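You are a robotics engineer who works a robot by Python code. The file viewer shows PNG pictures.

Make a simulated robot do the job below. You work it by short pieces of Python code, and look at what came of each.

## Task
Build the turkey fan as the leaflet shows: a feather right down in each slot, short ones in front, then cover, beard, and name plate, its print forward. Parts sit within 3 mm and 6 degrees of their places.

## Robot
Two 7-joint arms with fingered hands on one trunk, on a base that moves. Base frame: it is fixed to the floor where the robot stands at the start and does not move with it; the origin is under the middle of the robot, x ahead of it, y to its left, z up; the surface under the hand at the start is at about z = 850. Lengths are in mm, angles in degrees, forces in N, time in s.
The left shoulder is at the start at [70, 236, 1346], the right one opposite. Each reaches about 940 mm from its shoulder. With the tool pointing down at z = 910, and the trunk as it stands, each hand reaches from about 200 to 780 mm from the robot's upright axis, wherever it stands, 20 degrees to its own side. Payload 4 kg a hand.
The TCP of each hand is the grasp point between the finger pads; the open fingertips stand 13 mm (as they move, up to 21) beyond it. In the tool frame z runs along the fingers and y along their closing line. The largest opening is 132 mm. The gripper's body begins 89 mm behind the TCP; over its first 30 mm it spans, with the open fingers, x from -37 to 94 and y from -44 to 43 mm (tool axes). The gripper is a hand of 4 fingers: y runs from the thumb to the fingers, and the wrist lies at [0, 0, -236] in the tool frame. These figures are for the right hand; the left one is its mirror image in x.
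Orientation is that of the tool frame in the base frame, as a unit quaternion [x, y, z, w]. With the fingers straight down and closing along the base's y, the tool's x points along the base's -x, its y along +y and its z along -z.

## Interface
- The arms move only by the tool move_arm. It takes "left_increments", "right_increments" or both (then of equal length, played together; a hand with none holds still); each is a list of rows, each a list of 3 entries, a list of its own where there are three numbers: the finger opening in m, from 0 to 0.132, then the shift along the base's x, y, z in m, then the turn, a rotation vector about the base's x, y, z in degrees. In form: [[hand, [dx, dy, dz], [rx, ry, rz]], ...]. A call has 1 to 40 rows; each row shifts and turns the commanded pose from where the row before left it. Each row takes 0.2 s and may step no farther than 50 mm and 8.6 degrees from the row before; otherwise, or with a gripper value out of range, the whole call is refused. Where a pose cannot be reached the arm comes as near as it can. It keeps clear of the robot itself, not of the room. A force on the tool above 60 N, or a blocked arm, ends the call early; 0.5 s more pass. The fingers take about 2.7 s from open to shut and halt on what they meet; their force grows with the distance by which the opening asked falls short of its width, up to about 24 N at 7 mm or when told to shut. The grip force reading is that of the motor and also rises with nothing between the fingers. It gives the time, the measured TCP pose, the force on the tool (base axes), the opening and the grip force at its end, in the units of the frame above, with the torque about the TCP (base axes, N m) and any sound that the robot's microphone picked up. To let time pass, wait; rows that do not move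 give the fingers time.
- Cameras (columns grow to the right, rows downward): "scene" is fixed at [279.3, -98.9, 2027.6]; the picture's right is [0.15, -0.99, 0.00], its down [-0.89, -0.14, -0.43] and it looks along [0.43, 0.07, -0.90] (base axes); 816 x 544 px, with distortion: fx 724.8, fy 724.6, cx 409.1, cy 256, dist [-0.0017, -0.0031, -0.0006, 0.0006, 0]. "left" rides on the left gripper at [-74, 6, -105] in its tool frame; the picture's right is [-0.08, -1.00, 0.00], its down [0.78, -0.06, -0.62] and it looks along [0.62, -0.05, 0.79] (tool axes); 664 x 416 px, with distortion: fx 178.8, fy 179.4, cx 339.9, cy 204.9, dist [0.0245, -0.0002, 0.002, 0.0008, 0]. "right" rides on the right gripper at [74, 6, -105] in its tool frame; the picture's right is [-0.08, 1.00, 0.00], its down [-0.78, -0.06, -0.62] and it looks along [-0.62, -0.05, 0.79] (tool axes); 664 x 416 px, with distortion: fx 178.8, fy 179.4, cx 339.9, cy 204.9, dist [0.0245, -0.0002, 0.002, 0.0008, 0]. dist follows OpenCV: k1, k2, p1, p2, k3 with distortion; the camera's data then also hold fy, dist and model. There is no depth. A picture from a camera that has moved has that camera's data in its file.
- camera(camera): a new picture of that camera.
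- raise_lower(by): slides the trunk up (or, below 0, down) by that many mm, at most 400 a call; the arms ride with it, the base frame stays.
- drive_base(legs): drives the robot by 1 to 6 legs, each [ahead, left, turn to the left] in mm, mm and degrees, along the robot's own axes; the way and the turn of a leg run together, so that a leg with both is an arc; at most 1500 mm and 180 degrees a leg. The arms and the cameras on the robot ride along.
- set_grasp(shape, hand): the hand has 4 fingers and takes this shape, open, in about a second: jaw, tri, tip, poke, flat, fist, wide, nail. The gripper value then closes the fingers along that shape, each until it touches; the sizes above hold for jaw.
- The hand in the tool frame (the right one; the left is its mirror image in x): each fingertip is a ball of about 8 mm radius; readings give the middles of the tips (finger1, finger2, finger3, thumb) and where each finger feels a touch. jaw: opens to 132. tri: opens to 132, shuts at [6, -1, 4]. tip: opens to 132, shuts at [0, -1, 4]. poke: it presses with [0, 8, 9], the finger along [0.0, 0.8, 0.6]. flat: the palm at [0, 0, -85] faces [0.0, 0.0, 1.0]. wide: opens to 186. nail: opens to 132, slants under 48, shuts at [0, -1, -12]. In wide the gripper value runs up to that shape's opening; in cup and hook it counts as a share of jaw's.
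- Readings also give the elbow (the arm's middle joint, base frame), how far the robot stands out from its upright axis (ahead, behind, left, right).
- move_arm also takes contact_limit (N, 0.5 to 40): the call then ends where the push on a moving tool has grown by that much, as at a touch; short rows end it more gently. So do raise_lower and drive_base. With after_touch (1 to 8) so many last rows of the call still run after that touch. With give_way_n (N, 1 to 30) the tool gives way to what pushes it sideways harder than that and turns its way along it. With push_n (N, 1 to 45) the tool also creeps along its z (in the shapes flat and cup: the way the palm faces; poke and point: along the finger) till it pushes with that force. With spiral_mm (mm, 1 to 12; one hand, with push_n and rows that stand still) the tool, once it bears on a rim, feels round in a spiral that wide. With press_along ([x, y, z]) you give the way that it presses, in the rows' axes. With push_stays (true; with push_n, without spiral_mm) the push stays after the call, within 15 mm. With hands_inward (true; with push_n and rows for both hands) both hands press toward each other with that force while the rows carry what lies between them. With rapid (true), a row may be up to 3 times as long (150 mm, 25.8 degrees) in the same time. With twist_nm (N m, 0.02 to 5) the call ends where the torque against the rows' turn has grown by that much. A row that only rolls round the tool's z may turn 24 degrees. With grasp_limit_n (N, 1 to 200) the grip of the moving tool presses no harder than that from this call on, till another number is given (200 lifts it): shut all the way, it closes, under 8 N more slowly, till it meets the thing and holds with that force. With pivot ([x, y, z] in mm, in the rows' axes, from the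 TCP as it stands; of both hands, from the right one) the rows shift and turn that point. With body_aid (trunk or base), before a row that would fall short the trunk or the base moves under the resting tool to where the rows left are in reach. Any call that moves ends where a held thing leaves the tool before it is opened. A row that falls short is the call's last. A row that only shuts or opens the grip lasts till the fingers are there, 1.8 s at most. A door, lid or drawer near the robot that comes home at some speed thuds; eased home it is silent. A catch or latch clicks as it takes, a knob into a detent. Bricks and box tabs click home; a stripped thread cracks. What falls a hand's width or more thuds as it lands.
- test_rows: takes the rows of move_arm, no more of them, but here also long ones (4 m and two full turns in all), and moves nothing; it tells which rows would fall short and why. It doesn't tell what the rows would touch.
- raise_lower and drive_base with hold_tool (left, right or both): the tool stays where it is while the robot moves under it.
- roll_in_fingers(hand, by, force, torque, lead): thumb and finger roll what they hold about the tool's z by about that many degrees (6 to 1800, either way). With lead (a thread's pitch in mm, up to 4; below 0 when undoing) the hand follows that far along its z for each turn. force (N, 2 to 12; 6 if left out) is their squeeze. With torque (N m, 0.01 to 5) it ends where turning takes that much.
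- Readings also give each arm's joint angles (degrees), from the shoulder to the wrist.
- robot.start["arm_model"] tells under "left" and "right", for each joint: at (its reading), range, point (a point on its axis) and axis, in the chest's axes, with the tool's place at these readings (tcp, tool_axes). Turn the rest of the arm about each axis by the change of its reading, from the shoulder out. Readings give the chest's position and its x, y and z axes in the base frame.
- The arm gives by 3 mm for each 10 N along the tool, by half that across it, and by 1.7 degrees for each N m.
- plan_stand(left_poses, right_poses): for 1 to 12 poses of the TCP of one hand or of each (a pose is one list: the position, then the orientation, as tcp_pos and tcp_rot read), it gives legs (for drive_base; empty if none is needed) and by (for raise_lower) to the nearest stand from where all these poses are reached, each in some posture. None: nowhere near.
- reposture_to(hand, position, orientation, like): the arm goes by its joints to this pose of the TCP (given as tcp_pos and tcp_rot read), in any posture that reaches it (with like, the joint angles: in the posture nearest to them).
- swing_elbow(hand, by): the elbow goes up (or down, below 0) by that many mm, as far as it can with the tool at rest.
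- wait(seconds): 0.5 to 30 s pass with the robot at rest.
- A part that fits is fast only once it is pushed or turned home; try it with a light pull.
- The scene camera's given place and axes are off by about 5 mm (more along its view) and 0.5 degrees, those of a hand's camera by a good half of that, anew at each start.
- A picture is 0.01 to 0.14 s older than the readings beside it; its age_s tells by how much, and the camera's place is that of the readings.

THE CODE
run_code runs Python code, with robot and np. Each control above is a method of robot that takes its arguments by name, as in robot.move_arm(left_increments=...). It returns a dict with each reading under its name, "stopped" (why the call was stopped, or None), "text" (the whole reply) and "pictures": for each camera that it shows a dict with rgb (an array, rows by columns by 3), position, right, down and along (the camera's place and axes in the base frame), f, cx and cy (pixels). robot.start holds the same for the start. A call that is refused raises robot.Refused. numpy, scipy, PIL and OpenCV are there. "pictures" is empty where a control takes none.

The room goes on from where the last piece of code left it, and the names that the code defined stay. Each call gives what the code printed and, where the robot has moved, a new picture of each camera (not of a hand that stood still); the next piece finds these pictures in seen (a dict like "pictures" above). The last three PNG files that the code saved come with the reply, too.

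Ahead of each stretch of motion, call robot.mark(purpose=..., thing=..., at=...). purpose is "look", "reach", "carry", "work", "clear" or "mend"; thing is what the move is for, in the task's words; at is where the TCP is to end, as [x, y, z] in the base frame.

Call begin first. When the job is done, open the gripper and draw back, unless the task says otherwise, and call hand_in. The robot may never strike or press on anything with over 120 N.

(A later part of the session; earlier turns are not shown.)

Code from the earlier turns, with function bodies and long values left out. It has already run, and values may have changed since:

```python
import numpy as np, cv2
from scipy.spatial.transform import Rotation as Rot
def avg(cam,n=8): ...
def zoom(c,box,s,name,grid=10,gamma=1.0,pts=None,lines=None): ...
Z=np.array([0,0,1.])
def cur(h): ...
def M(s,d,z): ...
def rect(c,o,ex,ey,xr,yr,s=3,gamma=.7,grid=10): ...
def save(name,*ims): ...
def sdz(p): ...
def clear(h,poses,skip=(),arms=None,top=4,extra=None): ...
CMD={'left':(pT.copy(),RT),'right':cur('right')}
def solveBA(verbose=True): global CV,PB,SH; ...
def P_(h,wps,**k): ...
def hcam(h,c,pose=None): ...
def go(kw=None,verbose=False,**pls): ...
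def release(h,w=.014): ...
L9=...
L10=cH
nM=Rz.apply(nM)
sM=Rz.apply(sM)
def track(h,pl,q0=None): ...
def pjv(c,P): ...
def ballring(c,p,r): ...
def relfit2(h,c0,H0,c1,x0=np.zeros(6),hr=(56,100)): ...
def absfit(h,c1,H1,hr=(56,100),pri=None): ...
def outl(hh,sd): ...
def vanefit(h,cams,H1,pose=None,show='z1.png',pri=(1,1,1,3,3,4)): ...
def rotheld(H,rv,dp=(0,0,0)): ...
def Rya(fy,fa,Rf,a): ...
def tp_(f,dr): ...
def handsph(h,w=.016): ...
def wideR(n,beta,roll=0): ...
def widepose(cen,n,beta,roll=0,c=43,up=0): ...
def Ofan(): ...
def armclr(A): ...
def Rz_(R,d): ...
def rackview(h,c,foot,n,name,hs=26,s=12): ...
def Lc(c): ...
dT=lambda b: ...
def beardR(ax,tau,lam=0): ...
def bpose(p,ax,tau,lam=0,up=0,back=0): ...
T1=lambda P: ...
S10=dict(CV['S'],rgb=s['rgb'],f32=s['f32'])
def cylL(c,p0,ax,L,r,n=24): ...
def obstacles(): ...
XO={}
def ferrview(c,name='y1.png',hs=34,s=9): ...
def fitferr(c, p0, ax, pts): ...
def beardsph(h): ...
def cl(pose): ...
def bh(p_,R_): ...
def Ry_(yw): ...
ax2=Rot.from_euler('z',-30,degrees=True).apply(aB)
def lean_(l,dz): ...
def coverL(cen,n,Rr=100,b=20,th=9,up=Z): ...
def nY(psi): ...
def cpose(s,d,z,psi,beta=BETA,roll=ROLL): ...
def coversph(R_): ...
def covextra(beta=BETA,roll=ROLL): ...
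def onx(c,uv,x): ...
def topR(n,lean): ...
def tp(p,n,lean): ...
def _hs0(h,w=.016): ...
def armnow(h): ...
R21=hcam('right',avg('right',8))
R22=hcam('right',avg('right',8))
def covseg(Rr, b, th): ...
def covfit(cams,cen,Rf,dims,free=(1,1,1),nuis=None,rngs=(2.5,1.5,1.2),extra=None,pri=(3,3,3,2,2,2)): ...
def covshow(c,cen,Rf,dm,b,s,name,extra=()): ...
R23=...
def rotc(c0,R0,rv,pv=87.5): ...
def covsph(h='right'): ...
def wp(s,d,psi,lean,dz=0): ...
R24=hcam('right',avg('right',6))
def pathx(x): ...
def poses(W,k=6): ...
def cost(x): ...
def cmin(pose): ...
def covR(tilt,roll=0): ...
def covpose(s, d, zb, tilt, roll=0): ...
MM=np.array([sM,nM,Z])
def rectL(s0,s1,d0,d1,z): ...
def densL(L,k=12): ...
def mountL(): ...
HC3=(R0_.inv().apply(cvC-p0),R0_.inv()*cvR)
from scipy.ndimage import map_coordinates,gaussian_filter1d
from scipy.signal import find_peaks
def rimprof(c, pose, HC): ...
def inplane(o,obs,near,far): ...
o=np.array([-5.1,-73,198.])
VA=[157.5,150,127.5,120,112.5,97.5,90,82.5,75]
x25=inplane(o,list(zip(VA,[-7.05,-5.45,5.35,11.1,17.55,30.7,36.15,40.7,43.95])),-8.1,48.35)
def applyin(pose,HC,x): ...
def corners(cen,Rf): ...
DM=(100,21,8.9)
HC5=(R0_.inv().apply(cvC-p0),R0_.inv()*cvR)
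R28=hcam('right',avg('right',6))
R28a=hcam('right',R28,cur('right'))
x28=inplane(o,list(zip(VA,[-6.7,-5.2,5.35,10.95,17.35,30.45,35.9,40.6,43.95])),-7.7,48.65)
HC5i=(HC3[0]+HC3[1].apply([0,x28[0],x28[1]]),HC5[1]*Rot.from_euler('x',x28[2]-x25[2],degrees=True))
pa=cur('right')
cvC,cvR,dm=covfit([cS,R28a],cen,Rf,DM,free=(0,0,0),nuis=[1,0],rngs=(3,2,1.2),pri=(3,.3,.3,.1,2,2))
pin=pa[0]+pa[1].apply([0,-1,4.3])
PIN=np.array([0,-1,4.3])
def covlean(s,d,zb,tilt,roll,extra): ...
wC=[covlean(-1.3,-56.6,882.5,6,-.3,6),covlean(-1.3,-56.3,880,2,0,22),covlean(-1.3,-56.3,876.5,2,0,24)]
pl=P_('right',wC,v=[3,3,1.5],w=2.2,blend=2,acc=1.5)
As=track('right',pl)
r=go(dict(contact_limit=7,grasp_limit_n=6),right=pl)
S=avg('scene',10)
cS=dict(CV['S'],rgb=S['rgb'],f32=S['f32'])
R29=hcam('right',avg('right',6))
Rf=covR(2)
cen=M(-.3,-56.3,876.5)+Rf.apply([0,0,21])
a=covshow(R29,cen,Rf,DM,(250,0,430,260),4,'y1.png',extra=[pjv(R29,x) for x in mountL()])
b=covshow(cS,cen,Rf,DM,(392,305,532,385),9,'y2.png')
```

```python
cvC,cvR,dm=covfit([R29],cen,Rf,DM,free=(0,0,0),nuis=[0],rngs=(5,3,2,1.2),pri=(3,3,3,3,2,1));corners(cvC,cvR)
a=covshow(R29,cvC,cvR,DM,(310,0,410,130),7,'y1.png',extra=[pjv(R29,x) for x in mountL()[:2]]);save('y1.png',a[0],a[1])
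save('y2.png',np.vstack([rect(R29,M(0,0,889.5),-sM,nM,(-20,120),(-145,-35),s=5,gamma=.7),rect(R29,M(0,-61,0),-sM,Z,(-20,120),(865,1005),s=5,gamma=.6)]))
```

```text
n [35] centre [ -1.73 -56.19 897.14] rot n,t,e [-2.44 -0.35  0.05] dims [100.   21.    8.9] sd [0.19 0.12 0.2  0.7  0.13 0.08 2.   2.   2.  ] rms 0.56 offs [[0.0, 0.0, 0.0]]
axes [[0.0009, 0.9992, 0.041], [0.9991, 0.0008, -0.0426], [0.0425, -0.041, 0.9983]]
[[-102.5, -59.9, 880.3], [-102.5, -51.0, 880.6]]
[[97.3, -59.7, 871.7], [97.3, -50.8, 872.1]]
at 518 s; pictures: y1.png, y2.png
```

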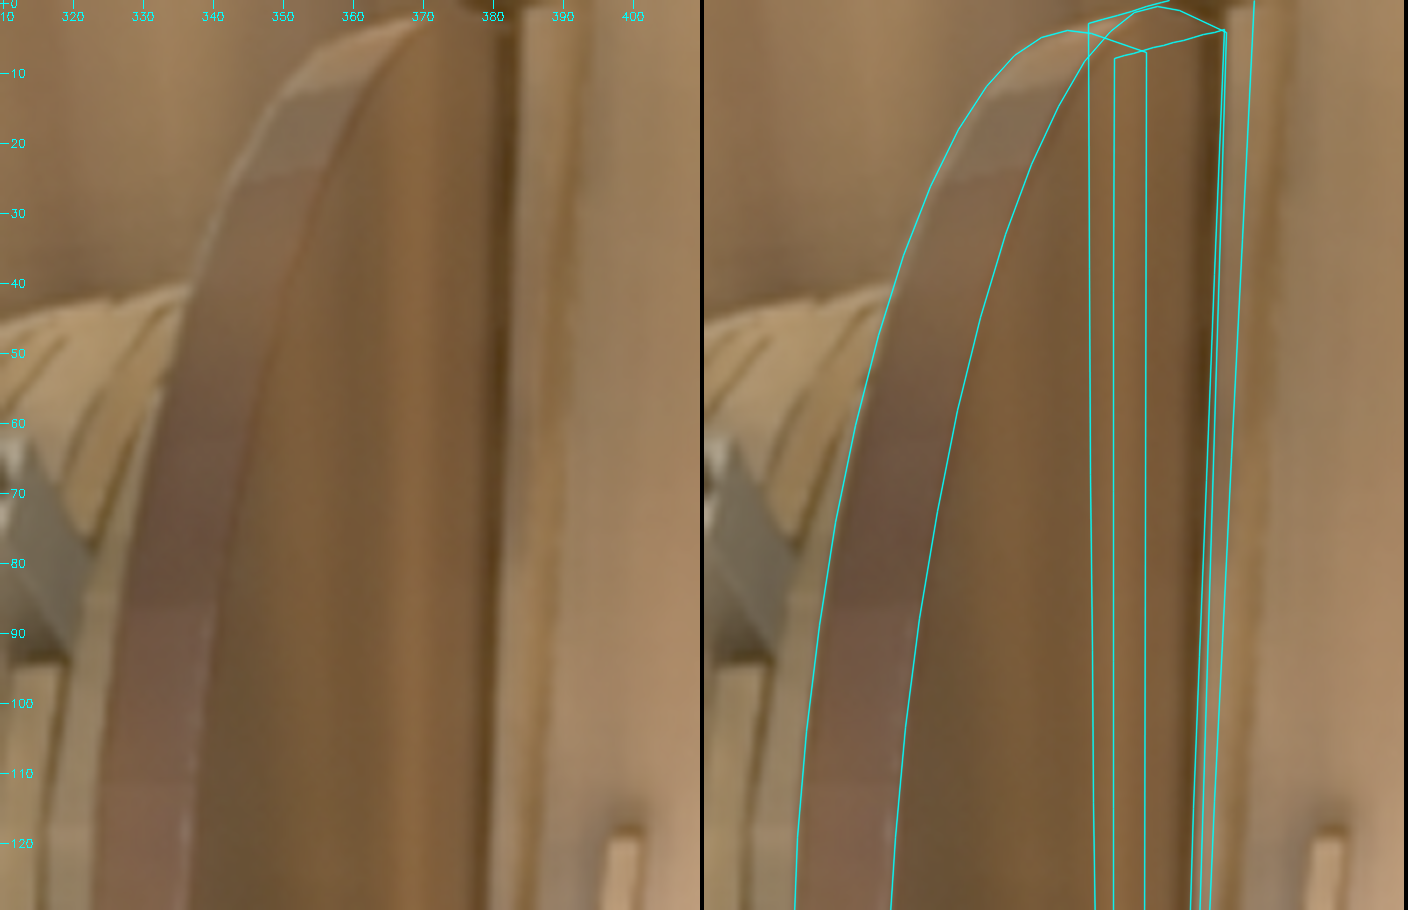

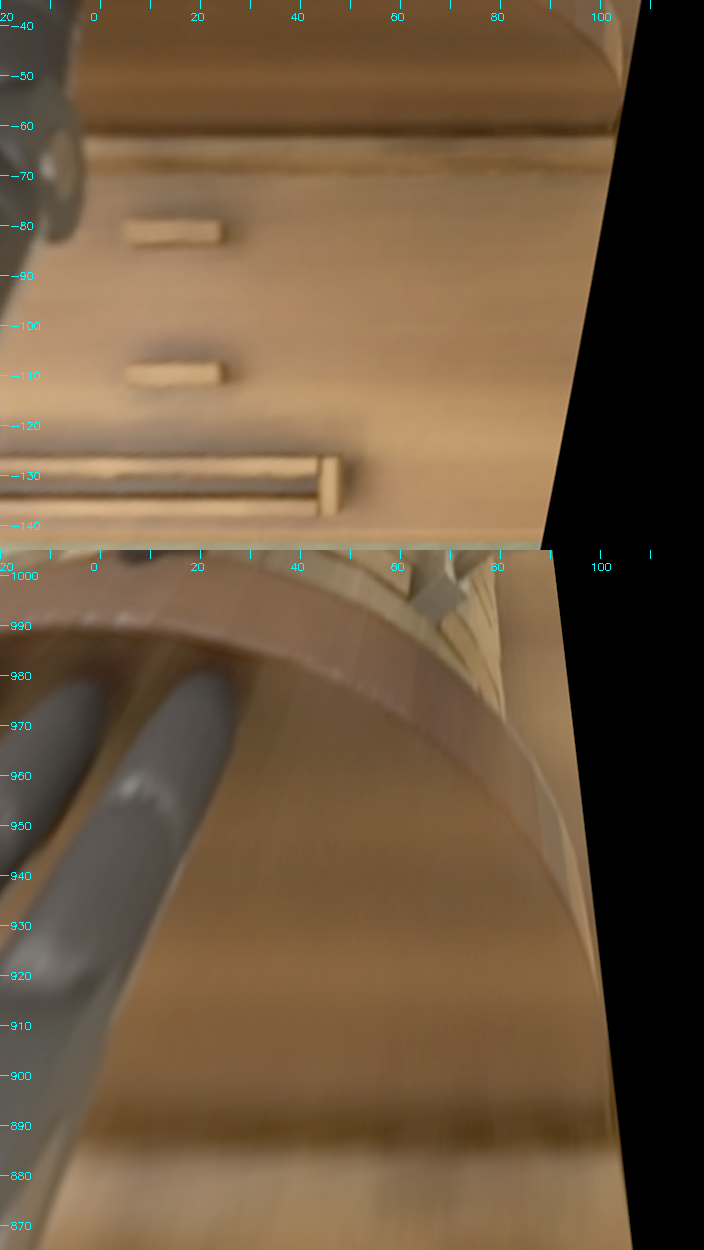

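```python
clear('right',[(*CMD['right'],.018)],top=4)
robot.mark(purpose='clear',thing='cover',at=CMD['right'][0].tolist())
release('right',.017)
R30=hcam('right',avg('right',6));pose30=CMD['right']
cvC0,cvR0=cvC,cvR
Rf=covR(1);cen=M(-2,-56.3,873)+Rf.apply([0,0,21])
cvC,cvR,dm=covfit([R30],cen,Rf,DM,free=(0,0,0),nuis=[0],rngs=(5,3,2,1.2),pri=(3,3,3,1,3,1));corners(cvC,cvR)
a=covshow(R30,cvC,cvR,DM,(280,0,430,250),4,'y1.png',extra=[pjv(R30,x) for x in mountL()]);save('y1.png',a[0],a[1])
save('y2.png',np.hstack([rect(c,M(0,-60,0),-sM,Z,(-20,110),(865,1005),s=5,gamma=.6) for c in(R29,R30)]))
```

```text
right clear [('hub', 5.5, 0, 45), ('f-0.5', 5.9, 0, 56), ('f0.5', 10.8, 0, 55), ('m-0.5', 11.5, 0, 56)]
open 16.5 [0.2, 0.3, 0.5] []
n [36] centre [ -1.13 -56.96 898.78] rot n,t,e [-1.13 -0.23  0.13] dims [100.   21.    8.9] sd [0.21 0.15 0.2  0.65 0.13 0.09 2.   2.   2.  ] rms 0.64 offs [[0.0, 0.0, 0.0]]
axes [[0.0023, 0.9998, 0.0215], [0.9998, -0.0019, -0.0198], [0.0197, -0.0216, 0.9996]]
[[-101.5, -60.8, 879.7], [-101.5, -51.9, 879.9]]
[[98.4, -61.1, 875.7], [98.4, -52.2, 875.9]]
at 519 s; pictures: scene, right, y1.png, y2.png
```

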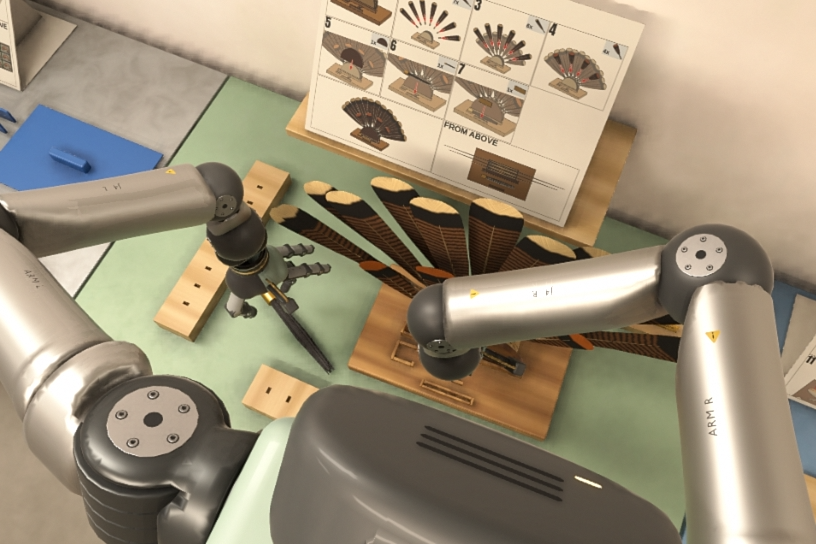

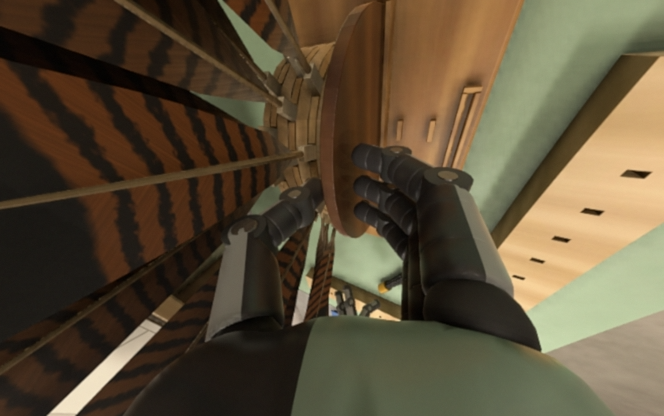

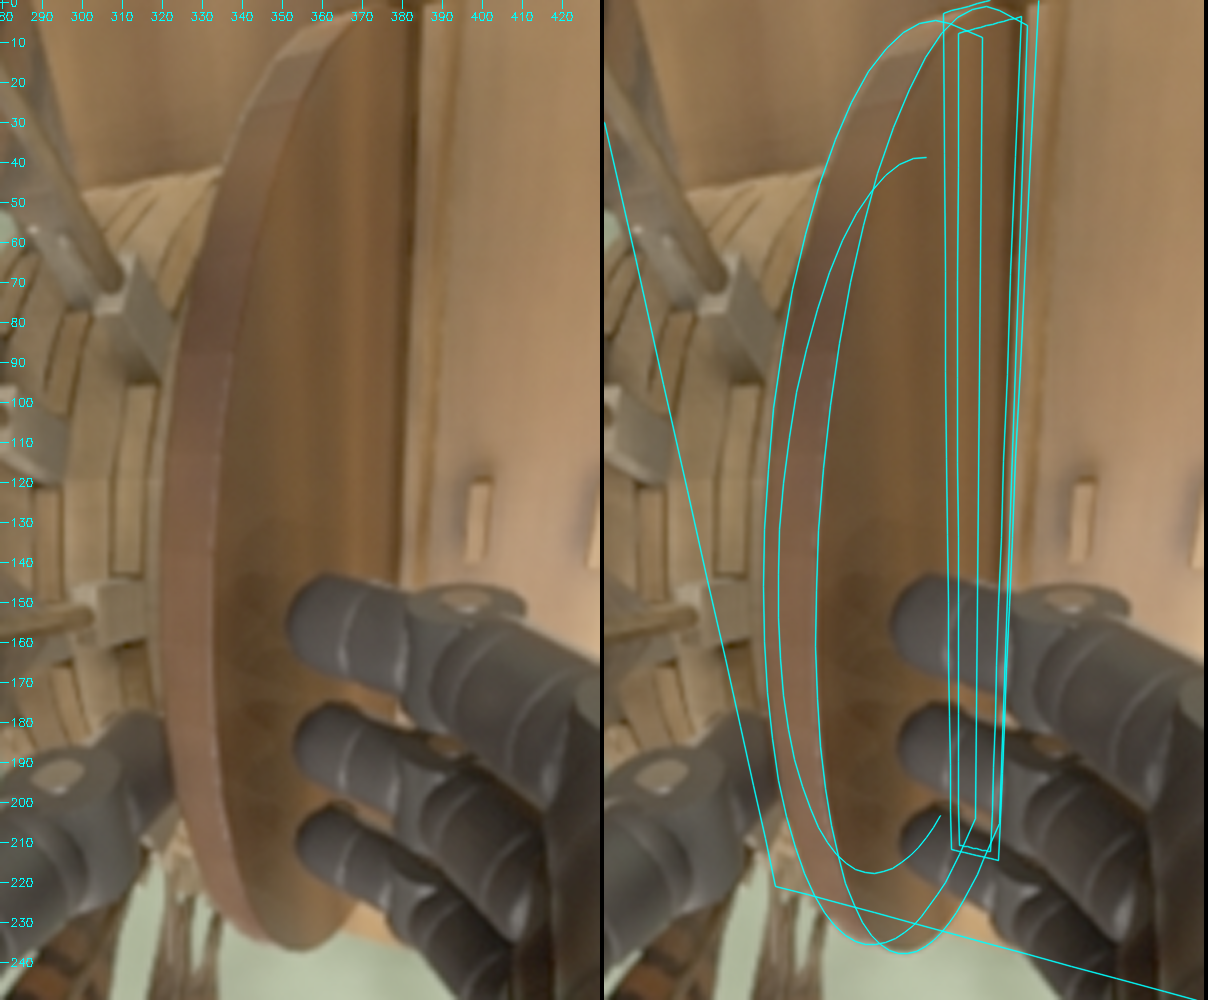

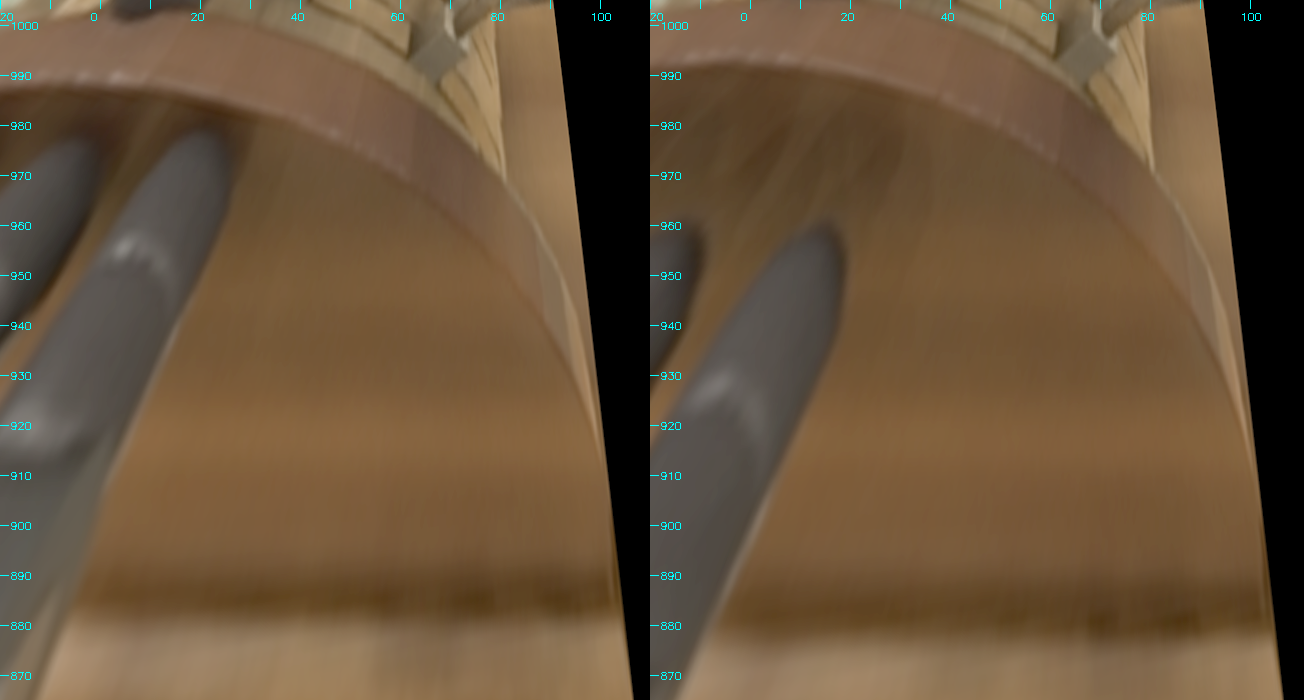

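```python
import types
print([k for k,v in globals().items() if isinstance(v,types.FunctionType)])
# side walls in L9/L10: profiles across the channel
for nm,c,ss in(('L9',L9,(-10,25)),('L10',L10,(-30,10)),('S10',S10,(-80,80))):
    im=rect(c,M(0,0,889.5),-sM,nM,(-ss[1],-ss[0]),(-80,-38),s=5,gamma=1,grid=0).astype(float).mean(1).mean(1);ds=np.arange(-38,-80,-.2)
    g=gaussian_filter1d(im,1.2,order=1);pk=find_peaks(abs(g),height=.35)[0];print(nm,sdz(c['position']).round(1),[(round(ds[i],1),round(g[i],1)) for i in pk])
zoom(L10,(410,110,490,210),12,'y1.png',10,gamma=.6)
zoom(L9,(400,130,450,185),20,'y2.png',10,gamma=.6)
```

```text
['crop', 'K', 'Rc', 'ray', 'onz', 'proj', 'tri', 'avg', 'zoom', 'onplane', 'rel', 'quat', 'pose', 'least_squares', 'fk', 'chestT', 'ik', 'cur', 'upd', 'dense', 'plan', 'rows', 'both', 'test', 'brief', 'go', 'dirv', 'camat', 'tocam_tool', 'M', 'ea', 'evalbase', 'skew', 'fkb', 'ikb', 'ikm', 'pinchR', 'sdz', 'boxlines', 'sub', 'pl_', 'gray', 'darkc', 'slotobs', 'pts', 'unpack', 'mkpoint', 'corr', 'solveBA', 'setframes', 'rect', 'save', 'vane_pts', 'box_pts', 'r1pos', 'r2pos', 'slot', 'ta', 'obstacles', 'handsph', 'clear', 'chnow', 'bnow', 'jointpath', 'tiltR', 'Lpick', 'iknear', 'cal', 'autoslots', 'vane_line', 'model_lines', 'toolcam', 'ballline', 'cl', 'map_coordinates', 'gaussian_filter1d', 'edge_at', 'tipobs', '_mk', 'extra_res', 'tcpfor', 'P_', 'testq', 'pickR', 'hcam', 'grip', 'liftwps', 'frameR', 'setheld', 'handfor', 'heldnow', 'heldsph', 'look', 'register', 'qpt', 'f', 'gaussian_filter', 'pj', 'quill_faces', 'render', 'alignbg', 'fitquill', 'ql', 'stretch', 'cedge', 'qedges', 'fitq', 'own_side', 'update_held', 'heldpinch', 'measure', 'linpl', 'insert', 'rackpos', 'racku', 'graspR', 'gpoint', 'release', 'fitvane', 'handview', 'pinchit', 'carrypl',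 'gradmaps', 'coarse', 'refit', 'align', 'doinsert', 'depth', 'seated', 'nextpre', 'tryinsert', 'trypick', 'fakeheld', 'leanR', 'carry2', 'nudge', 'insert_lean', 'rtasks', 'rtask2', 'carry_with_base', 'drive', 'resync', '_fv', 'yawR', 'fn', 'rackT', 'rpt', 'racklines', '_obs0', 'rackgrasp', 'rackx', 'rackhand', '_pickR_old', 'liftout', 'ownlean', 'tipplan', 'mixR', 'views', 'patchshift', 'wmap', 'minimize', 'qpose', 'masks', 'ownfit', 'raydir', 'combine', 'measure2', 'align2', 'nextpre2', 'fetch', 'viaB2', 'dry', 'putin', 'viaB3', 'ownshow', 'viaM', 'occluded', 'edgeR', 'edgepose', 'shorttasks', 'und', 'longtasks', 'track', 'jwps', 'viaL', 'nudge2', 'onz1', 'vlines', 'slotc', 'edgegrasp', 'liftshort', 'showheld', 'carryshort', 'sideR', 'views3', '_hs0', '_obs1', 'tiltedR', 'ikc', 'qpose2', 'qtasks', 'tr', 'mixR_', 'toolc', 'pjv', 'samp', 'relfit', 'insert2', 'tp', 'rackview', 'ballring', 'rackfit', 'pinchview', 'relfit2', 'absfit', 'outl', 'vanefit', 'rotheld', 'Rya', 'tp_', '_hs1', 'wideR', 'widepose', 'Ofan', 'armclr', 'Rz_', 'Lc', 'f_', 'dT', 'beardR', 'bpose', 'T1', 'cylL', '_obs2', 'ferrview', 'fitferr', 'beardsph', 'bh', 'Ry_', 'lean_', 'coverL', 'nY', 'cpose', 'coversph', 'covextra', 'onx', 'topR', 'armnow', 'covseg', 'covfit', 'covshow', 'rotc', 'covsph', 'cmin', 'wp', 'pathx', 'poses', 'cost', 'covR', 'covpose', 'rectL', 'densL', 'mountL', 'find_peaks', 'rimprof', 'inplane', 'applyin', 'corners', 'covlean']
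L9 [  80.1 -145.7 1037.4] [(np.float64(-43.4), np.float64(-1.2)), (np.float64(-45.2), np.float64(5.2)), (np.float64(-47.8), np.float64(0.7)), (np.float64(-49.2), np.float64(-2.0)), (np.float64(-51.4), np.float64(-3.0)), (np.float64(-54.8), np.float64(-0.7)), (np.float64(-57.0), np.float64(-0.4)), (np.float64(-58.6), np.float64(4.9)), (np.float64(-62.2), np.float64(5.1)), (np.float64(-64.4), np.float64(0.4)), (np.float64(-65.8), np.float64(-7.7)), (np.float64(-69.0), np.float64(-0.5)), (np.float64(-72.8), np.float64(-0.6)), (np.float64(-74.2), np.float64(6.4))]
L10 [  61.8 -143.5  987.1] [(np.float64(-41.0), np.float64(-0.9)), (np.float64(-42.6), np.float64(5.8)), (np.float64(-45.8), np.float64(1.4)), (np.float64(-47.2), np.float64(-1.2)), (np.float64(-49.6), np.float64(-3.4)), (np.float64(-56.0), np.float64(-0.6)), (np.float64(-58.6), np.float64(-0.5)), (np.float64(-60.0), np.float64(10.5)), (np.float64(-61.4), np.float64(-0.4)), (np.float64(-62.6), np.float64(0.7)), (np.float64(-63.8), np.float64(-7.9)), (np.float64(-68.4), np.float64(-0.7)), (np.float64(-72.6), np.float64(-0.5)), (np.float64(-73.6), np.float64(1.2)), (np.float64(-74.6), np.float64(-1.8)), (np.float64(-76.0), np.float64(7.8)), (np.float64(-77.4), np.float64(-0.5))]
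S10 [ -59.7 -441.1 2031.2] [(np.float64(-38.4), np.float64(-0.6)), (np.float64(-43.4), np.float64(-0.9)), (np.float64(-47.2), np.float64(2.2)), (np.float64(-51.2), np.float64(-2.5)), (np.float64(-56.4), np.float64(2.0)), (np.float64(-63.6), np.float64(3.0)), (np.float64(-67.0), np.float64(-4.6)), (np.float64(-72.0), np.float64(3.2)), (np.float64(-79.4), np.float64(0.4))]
at 519 s; pictures: y1.png, y2.png
```

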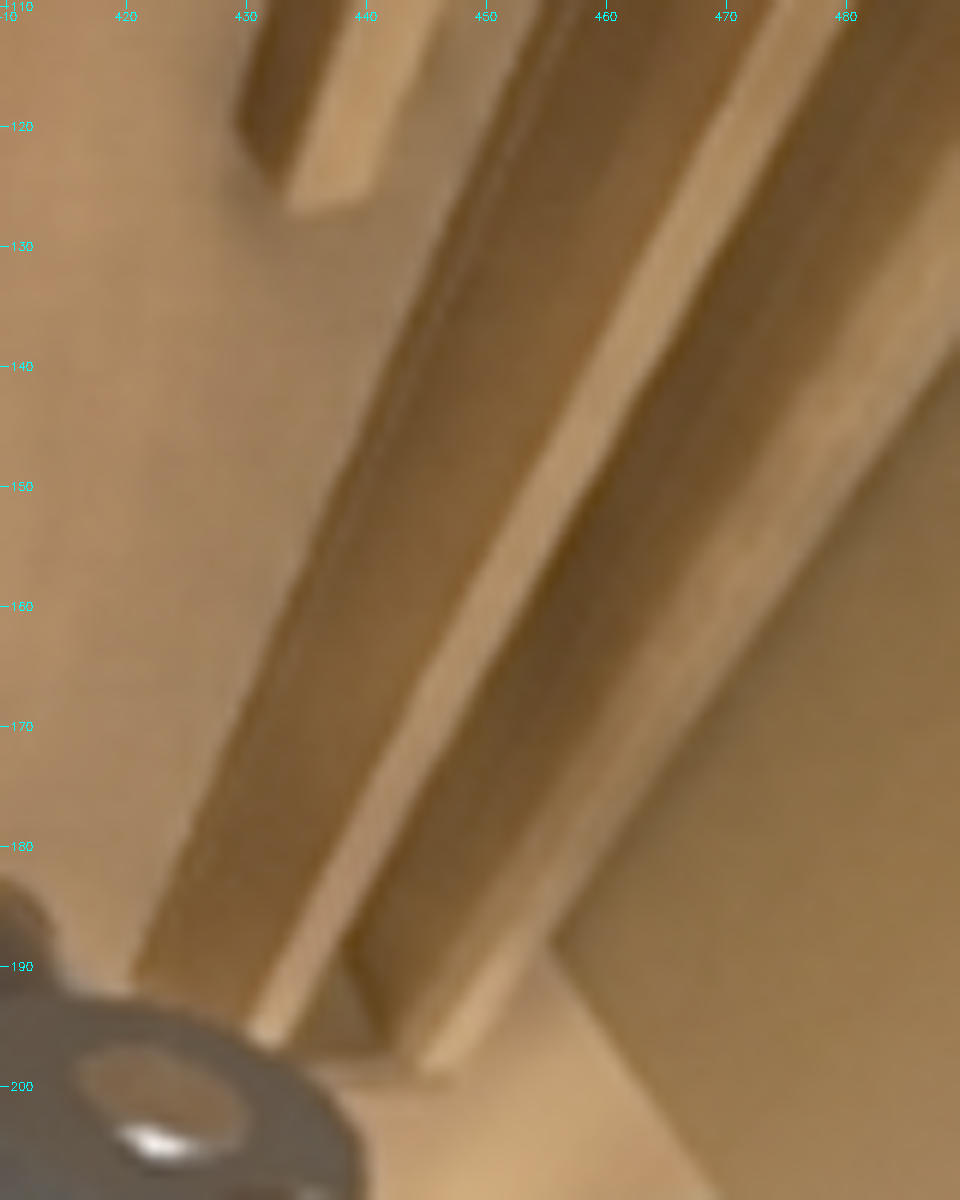

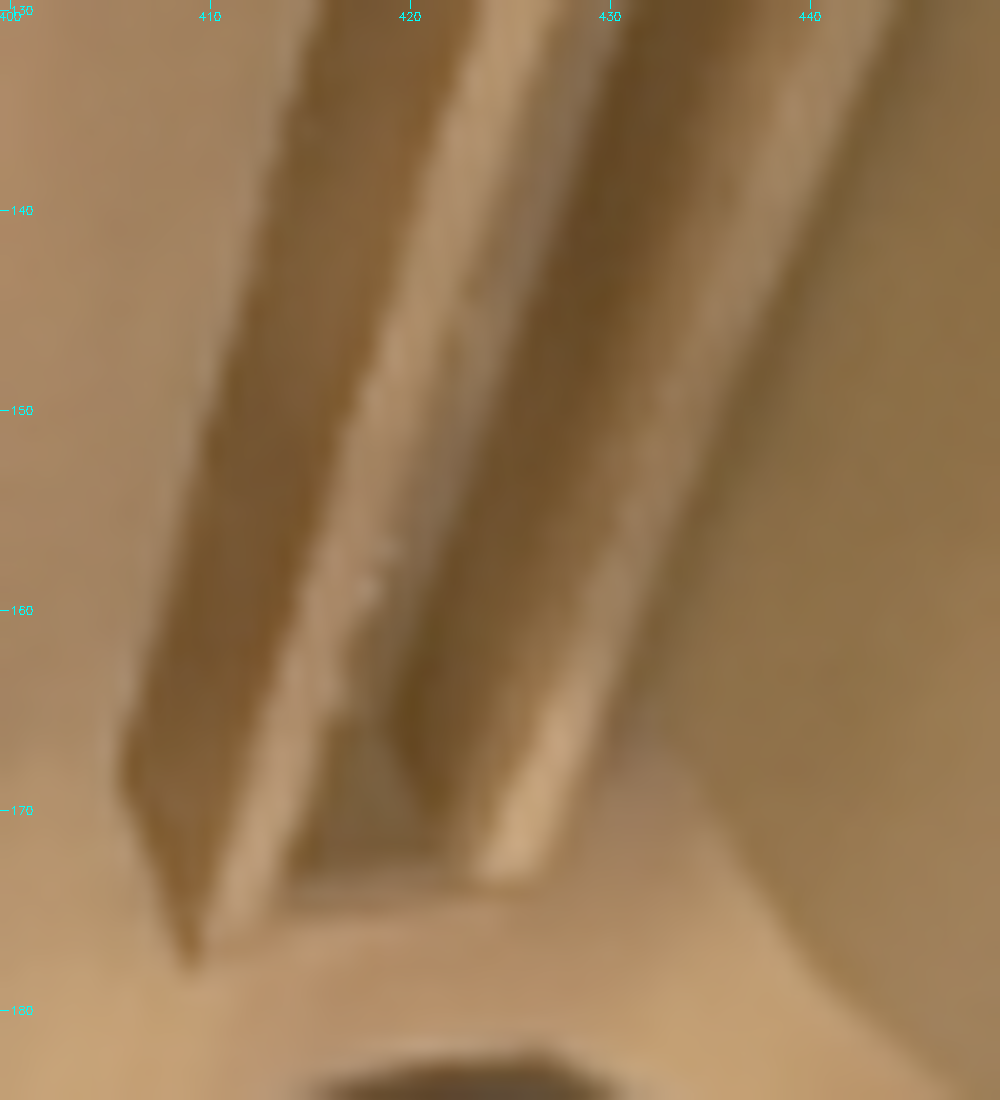

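```python
p,R=CMD['right'];th=p+R.apply([0,-18.5,4]);print('thumb',sdz(th),'top',sdz(cvC+cvR.apply([0,0,100])))
def thp(d,z): return (p+M(-1.3,d,z)-th,R)
wA=[thp(-45.5,1013),thp(-57,1014)]
for x in wA+[thp(-57,1003)]: clear('right',[(*x,.017)],top=3)
robot.mark(purpose='work',thing='cover',at=thp(-57,1007)[0].tolist())
pl=P_('right',wA,v=6,w=2,blend=4,acc=1);r=go(right=pl)
R31=hcam('right',avg('right',4))
pl=P_('right',[thp(-57,998)],v=1.6,w=2,acc=1);r=go(dict(contact_limit=10),right=pl)
p2,R2_=CMD['right'];print('thumb',sdz(p2+R2_.apply([0,-18.5,4])),'F',MM@np.array(r['right_wrist_force']))
print(r['text'][r['text'].find('right_tcp'):][:420])
R32=hcam('right',avg('right',4))
for c in(R31,R32):
    a_,b_,dm=covfit([c],cvC,cvR,DM,free=(0,0,0),nuis=[0],rngs=(5,3,2,1.2),pri=(3,3,3,1,3,1))
a=covshow(R31,cvC,cvR,DM,(280,0,430,260),4,'y1.png',extra=[pjv(R31,x) for x in mountL()]);b=covshow(R32,cvC,cvR,DM,(280,0,430,260),4,'y1.png',extra=[pjv(R32,x) for x in mountL()]);save('y1.png',a[1],b[1])
```

```text
thumb [ -1.7  -44.96 993.26] top [  0.84 -59.11 998.74]
right clear [('f-0.5', 7.7, 0, 55), ('f0.5', 11.5, 0, 54), ('m-0.5', 12.6, 0, 56)]
right clear [('f-0.5', 12.6, 0, 56), ('f0.5', 16.1, 0, 56), ('m-0.5', 23.3, 0, 56)]
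right clear [('f-0.5', 11.9, 0, 56), ('f0.5', 15.4, 0, 56), ('hub', 18.0, 0, 45)]
right rows 6 err [ 0.08  1.14 -0.24] [ 0.28 -0.09 -0.16]
stopped: None clock 520.6
right pos [643.1, -122.3, 1009.4] rot [-0.603, 0.766, -0.168, 0.144] F [-0.5, -0.4, 0.4] w 16.3 gf 0.1 q [91.2, -11.9, -118.9, 105.4, -72.7, -29.7, 29.2] elbow [582.3, -331.6, 1438.4]
right rows 11 err [0.18 1.44 5.86] [ 0.17 -0.31 -0.17]
stopped: stopped in row 11 (right hand): the force on the tool changed by as much as was asked; the commanded pose now lies on the row's line, as far along as the tool got clock 523.4
right pos [643.2, -122.0, 999.5] rot [-0.603, 0.766, -0.17, 0.145] F [0.0, 0.1, 4.6] w 16.8 gf 0.1 q [90.0, -12.1, -120.0, 104.2, -71.9, -30.8, 28.5] elbow [574.5, -332.4, 1431.6]
thumb [  -1.3   -57.   1003.86] F [ 0.1  -0.02  4.6 ]
right_tcp_pos: [643.2, -122.0, 999.5]
right_tcp_rot: [-0.603, 0.766, -0.17, 0.145]
right_wrist_force: [0.0, 0.1, 4.6]
right_ft_torque: [-0.01, -0.08, 0.0]
right_grip_width: 16.8
right_gripper_force: 0.1
right_shape: jaw
right_fingertips: [[23.2, 15.8, 5.3], [0.2, 16.6, 4.8], [-22.8, 16.7, 5.9], [-0.3, -18.6, 3.1]]
right_touch: [-, -, -, [-0.5, -14.5, 10.0]]
right_joint angles: [90.0, -12.1, -120.0, 104.2, -71.9, -30.
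n [35] centre [ -1.77 -59.4  898.46] rot n,t,e [0.42 2.33 0.27] dims [100.   21.    8.9] sd [0.29 0.11 0.27 0.72 0.2  0.12 2.   2.   2.  ] rms 0.8 offs [[0.0, 0.0, 0.0]]
n [33] centre [ -1.64 -59.34 898.  ] rot n,t,e [ 0.02  1.23 -0.31] dims [100.   21.    8.9] sd [0.31 0.13 0.21 1.   0.22 0.1  2.   2.   2.  ] rms 0.62 offs [[0.0, 0.0, 0.0]]
at 523 s; pictures: scene, right, y1.png
```

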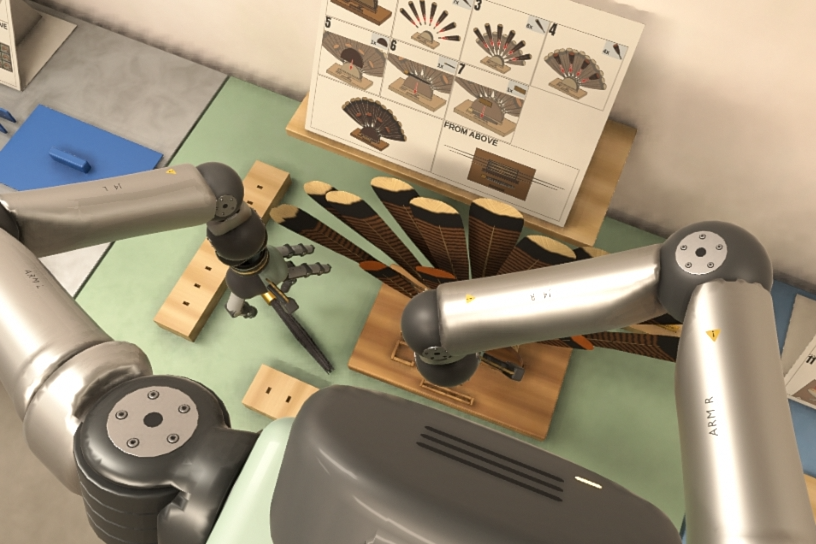

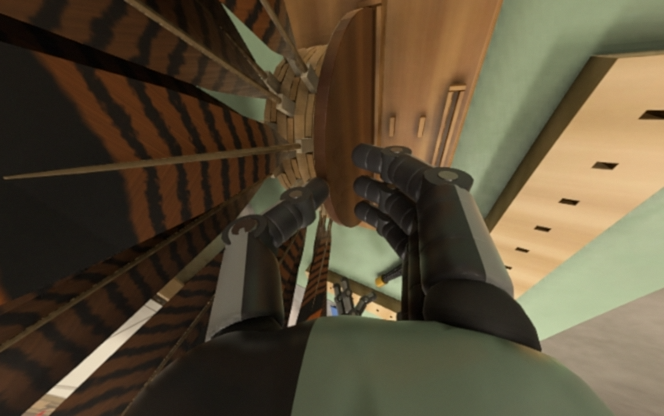

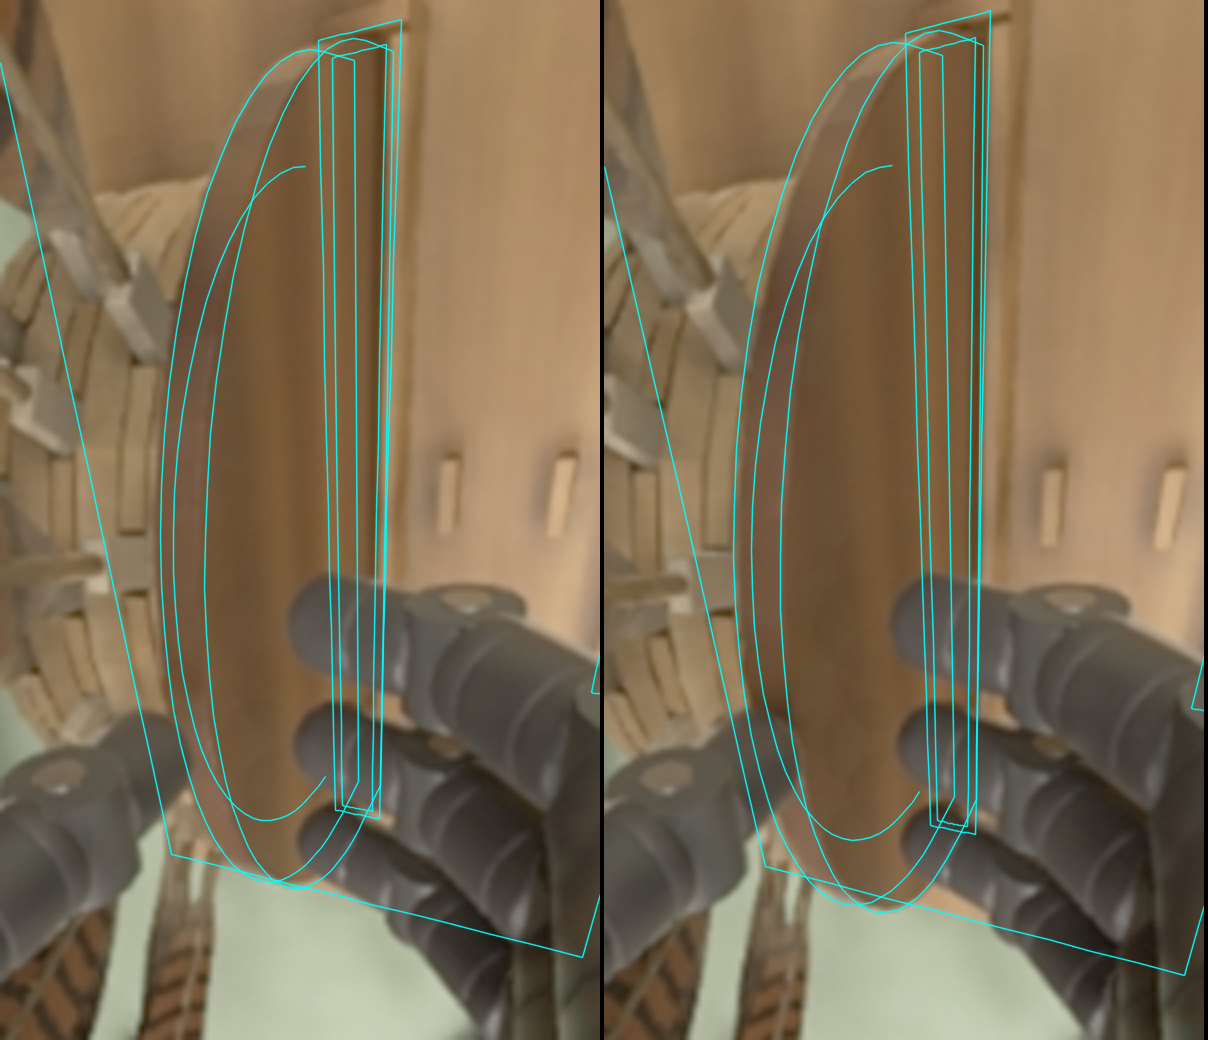

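```python
XO['cover_']=np.array([M(s,d,z) for d in(-61,-52) for s in np.arange(-100,101,4) for z in np.arange(878,999,4) if z<=898 or s*s+(z-898)**2<=100**2]+[M(100*np.cos(a_),d,898+100*np.sin(a_)) for a_ in np.linspace(0,np.pi,90) for d in(-61,-56,-52)])
for nm,c in(('R21',R21),('R22',R22),('R23',R23),('R24',R24)):print(nm,sdz(c['position']).round(),pjv(c,np.array([M(-325,107,896),M(-244,107,896)])).round())
ims=[rect(c,M(0,0,896),-sM,nM,(225,345),(85,130),s=8,gamma=.7) for c in(R21,R22,R24)]
save('y1.png',np.vstack(ims))
S=avg('scene',10);cS=dict(CV['S'],rgb=S['rgb'],f32=S['f32'])
zoom(cS,(200,230,350,390),6,'y2.png',10,gamma=.7)
L14=hcam('left',avg('left',6));zoom(L14,(130,0,530,330),3,'z1.png',20,gamma=.7)
```

```text
R21 [-481.   83. 1125.] [[366. 193.]
 [375. 229.]]
R22 [-356.  138. 1108.] [[373.  98.]
 [372. 170.]]
R23 [-356.  136. 1080.] [[376. 103.]
 [373. 181.]]
R24 [-356.  136. 1126.] [[369.  95.]
 [368. 164.]]
at 523 s; pictures: y1.png, y2.png, z1.png
```

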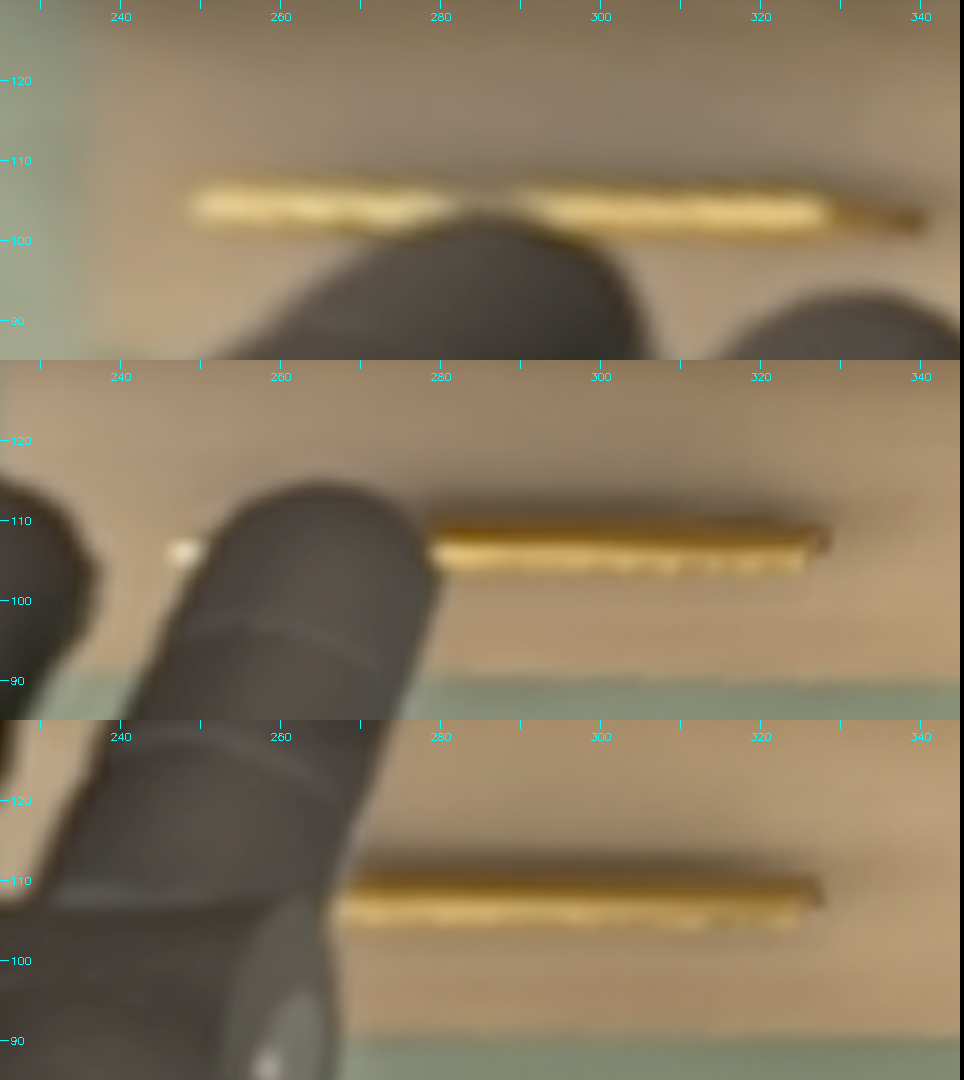

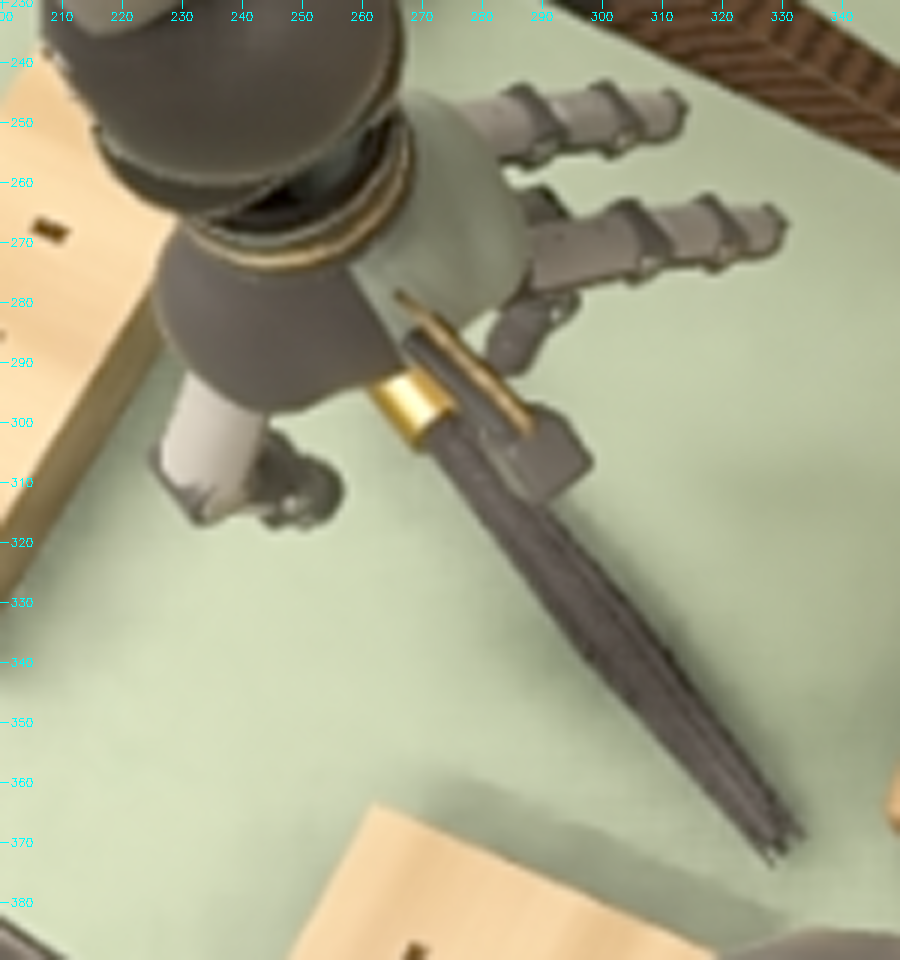

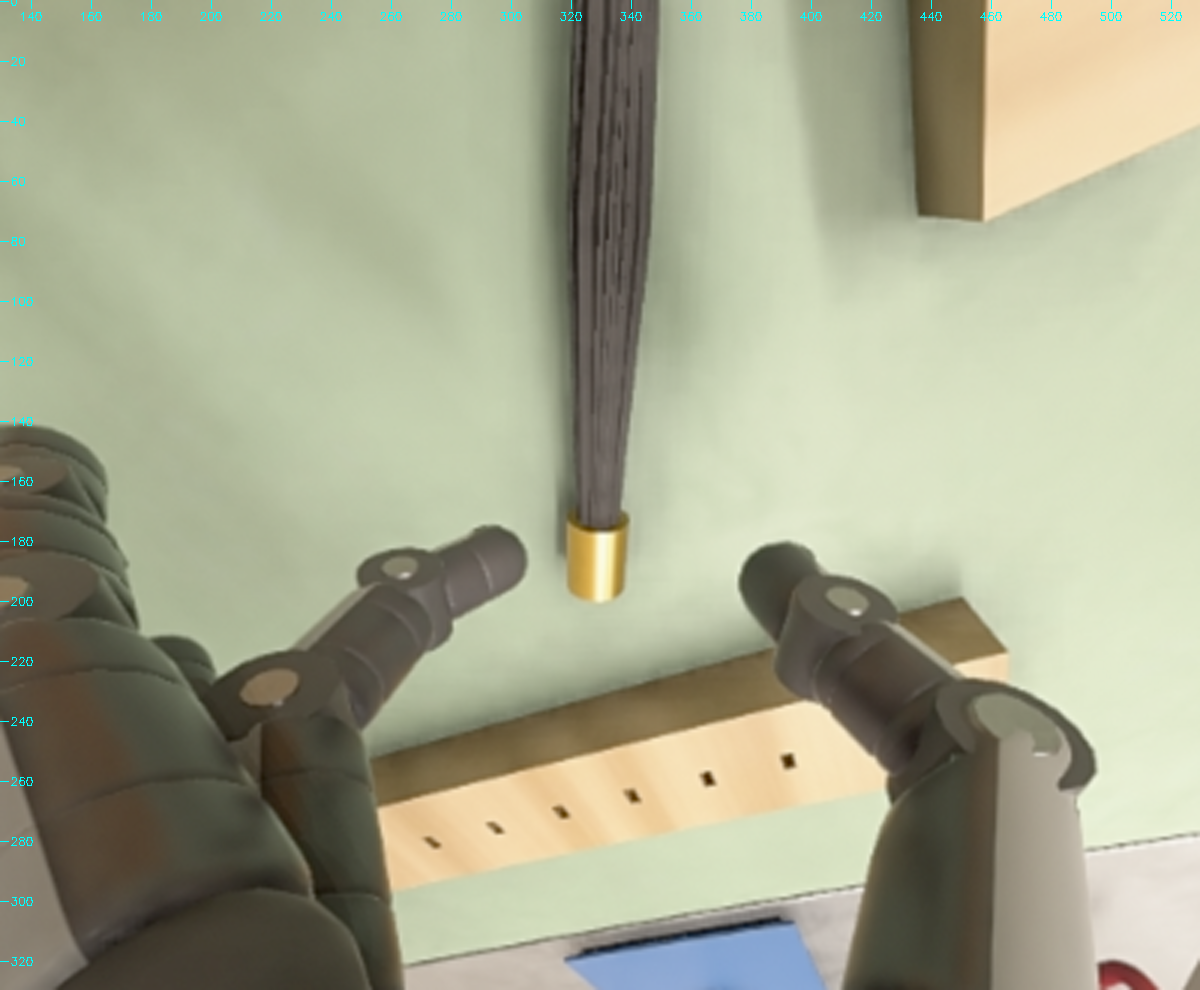

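```python
print(ax2,MM@ax2,sdz(CMD['left'][0]),MM@CMD['left'][1].as_matrix())
fc=M(347,-80,862);ey=np.cross(Z,ax2)
ims=[rect(c,fc,ax2,ey,(-30,200),(-25,25),s=6,gamma=.7) for c in(L14,cS)]
save('y1.png',np.vstack(ims))
```

```text
[-0.66 -0.75  0.  ] [-0.87 -0.49  0.  ] [ 322.76 -105.74  928.69] [[ 0.87 -0.49 -0.  ]
 [ 0.49  0.87 -0.  ]
 [-0.   -0.   -1.  ]]
at 523 s; pictures: y1.png
```

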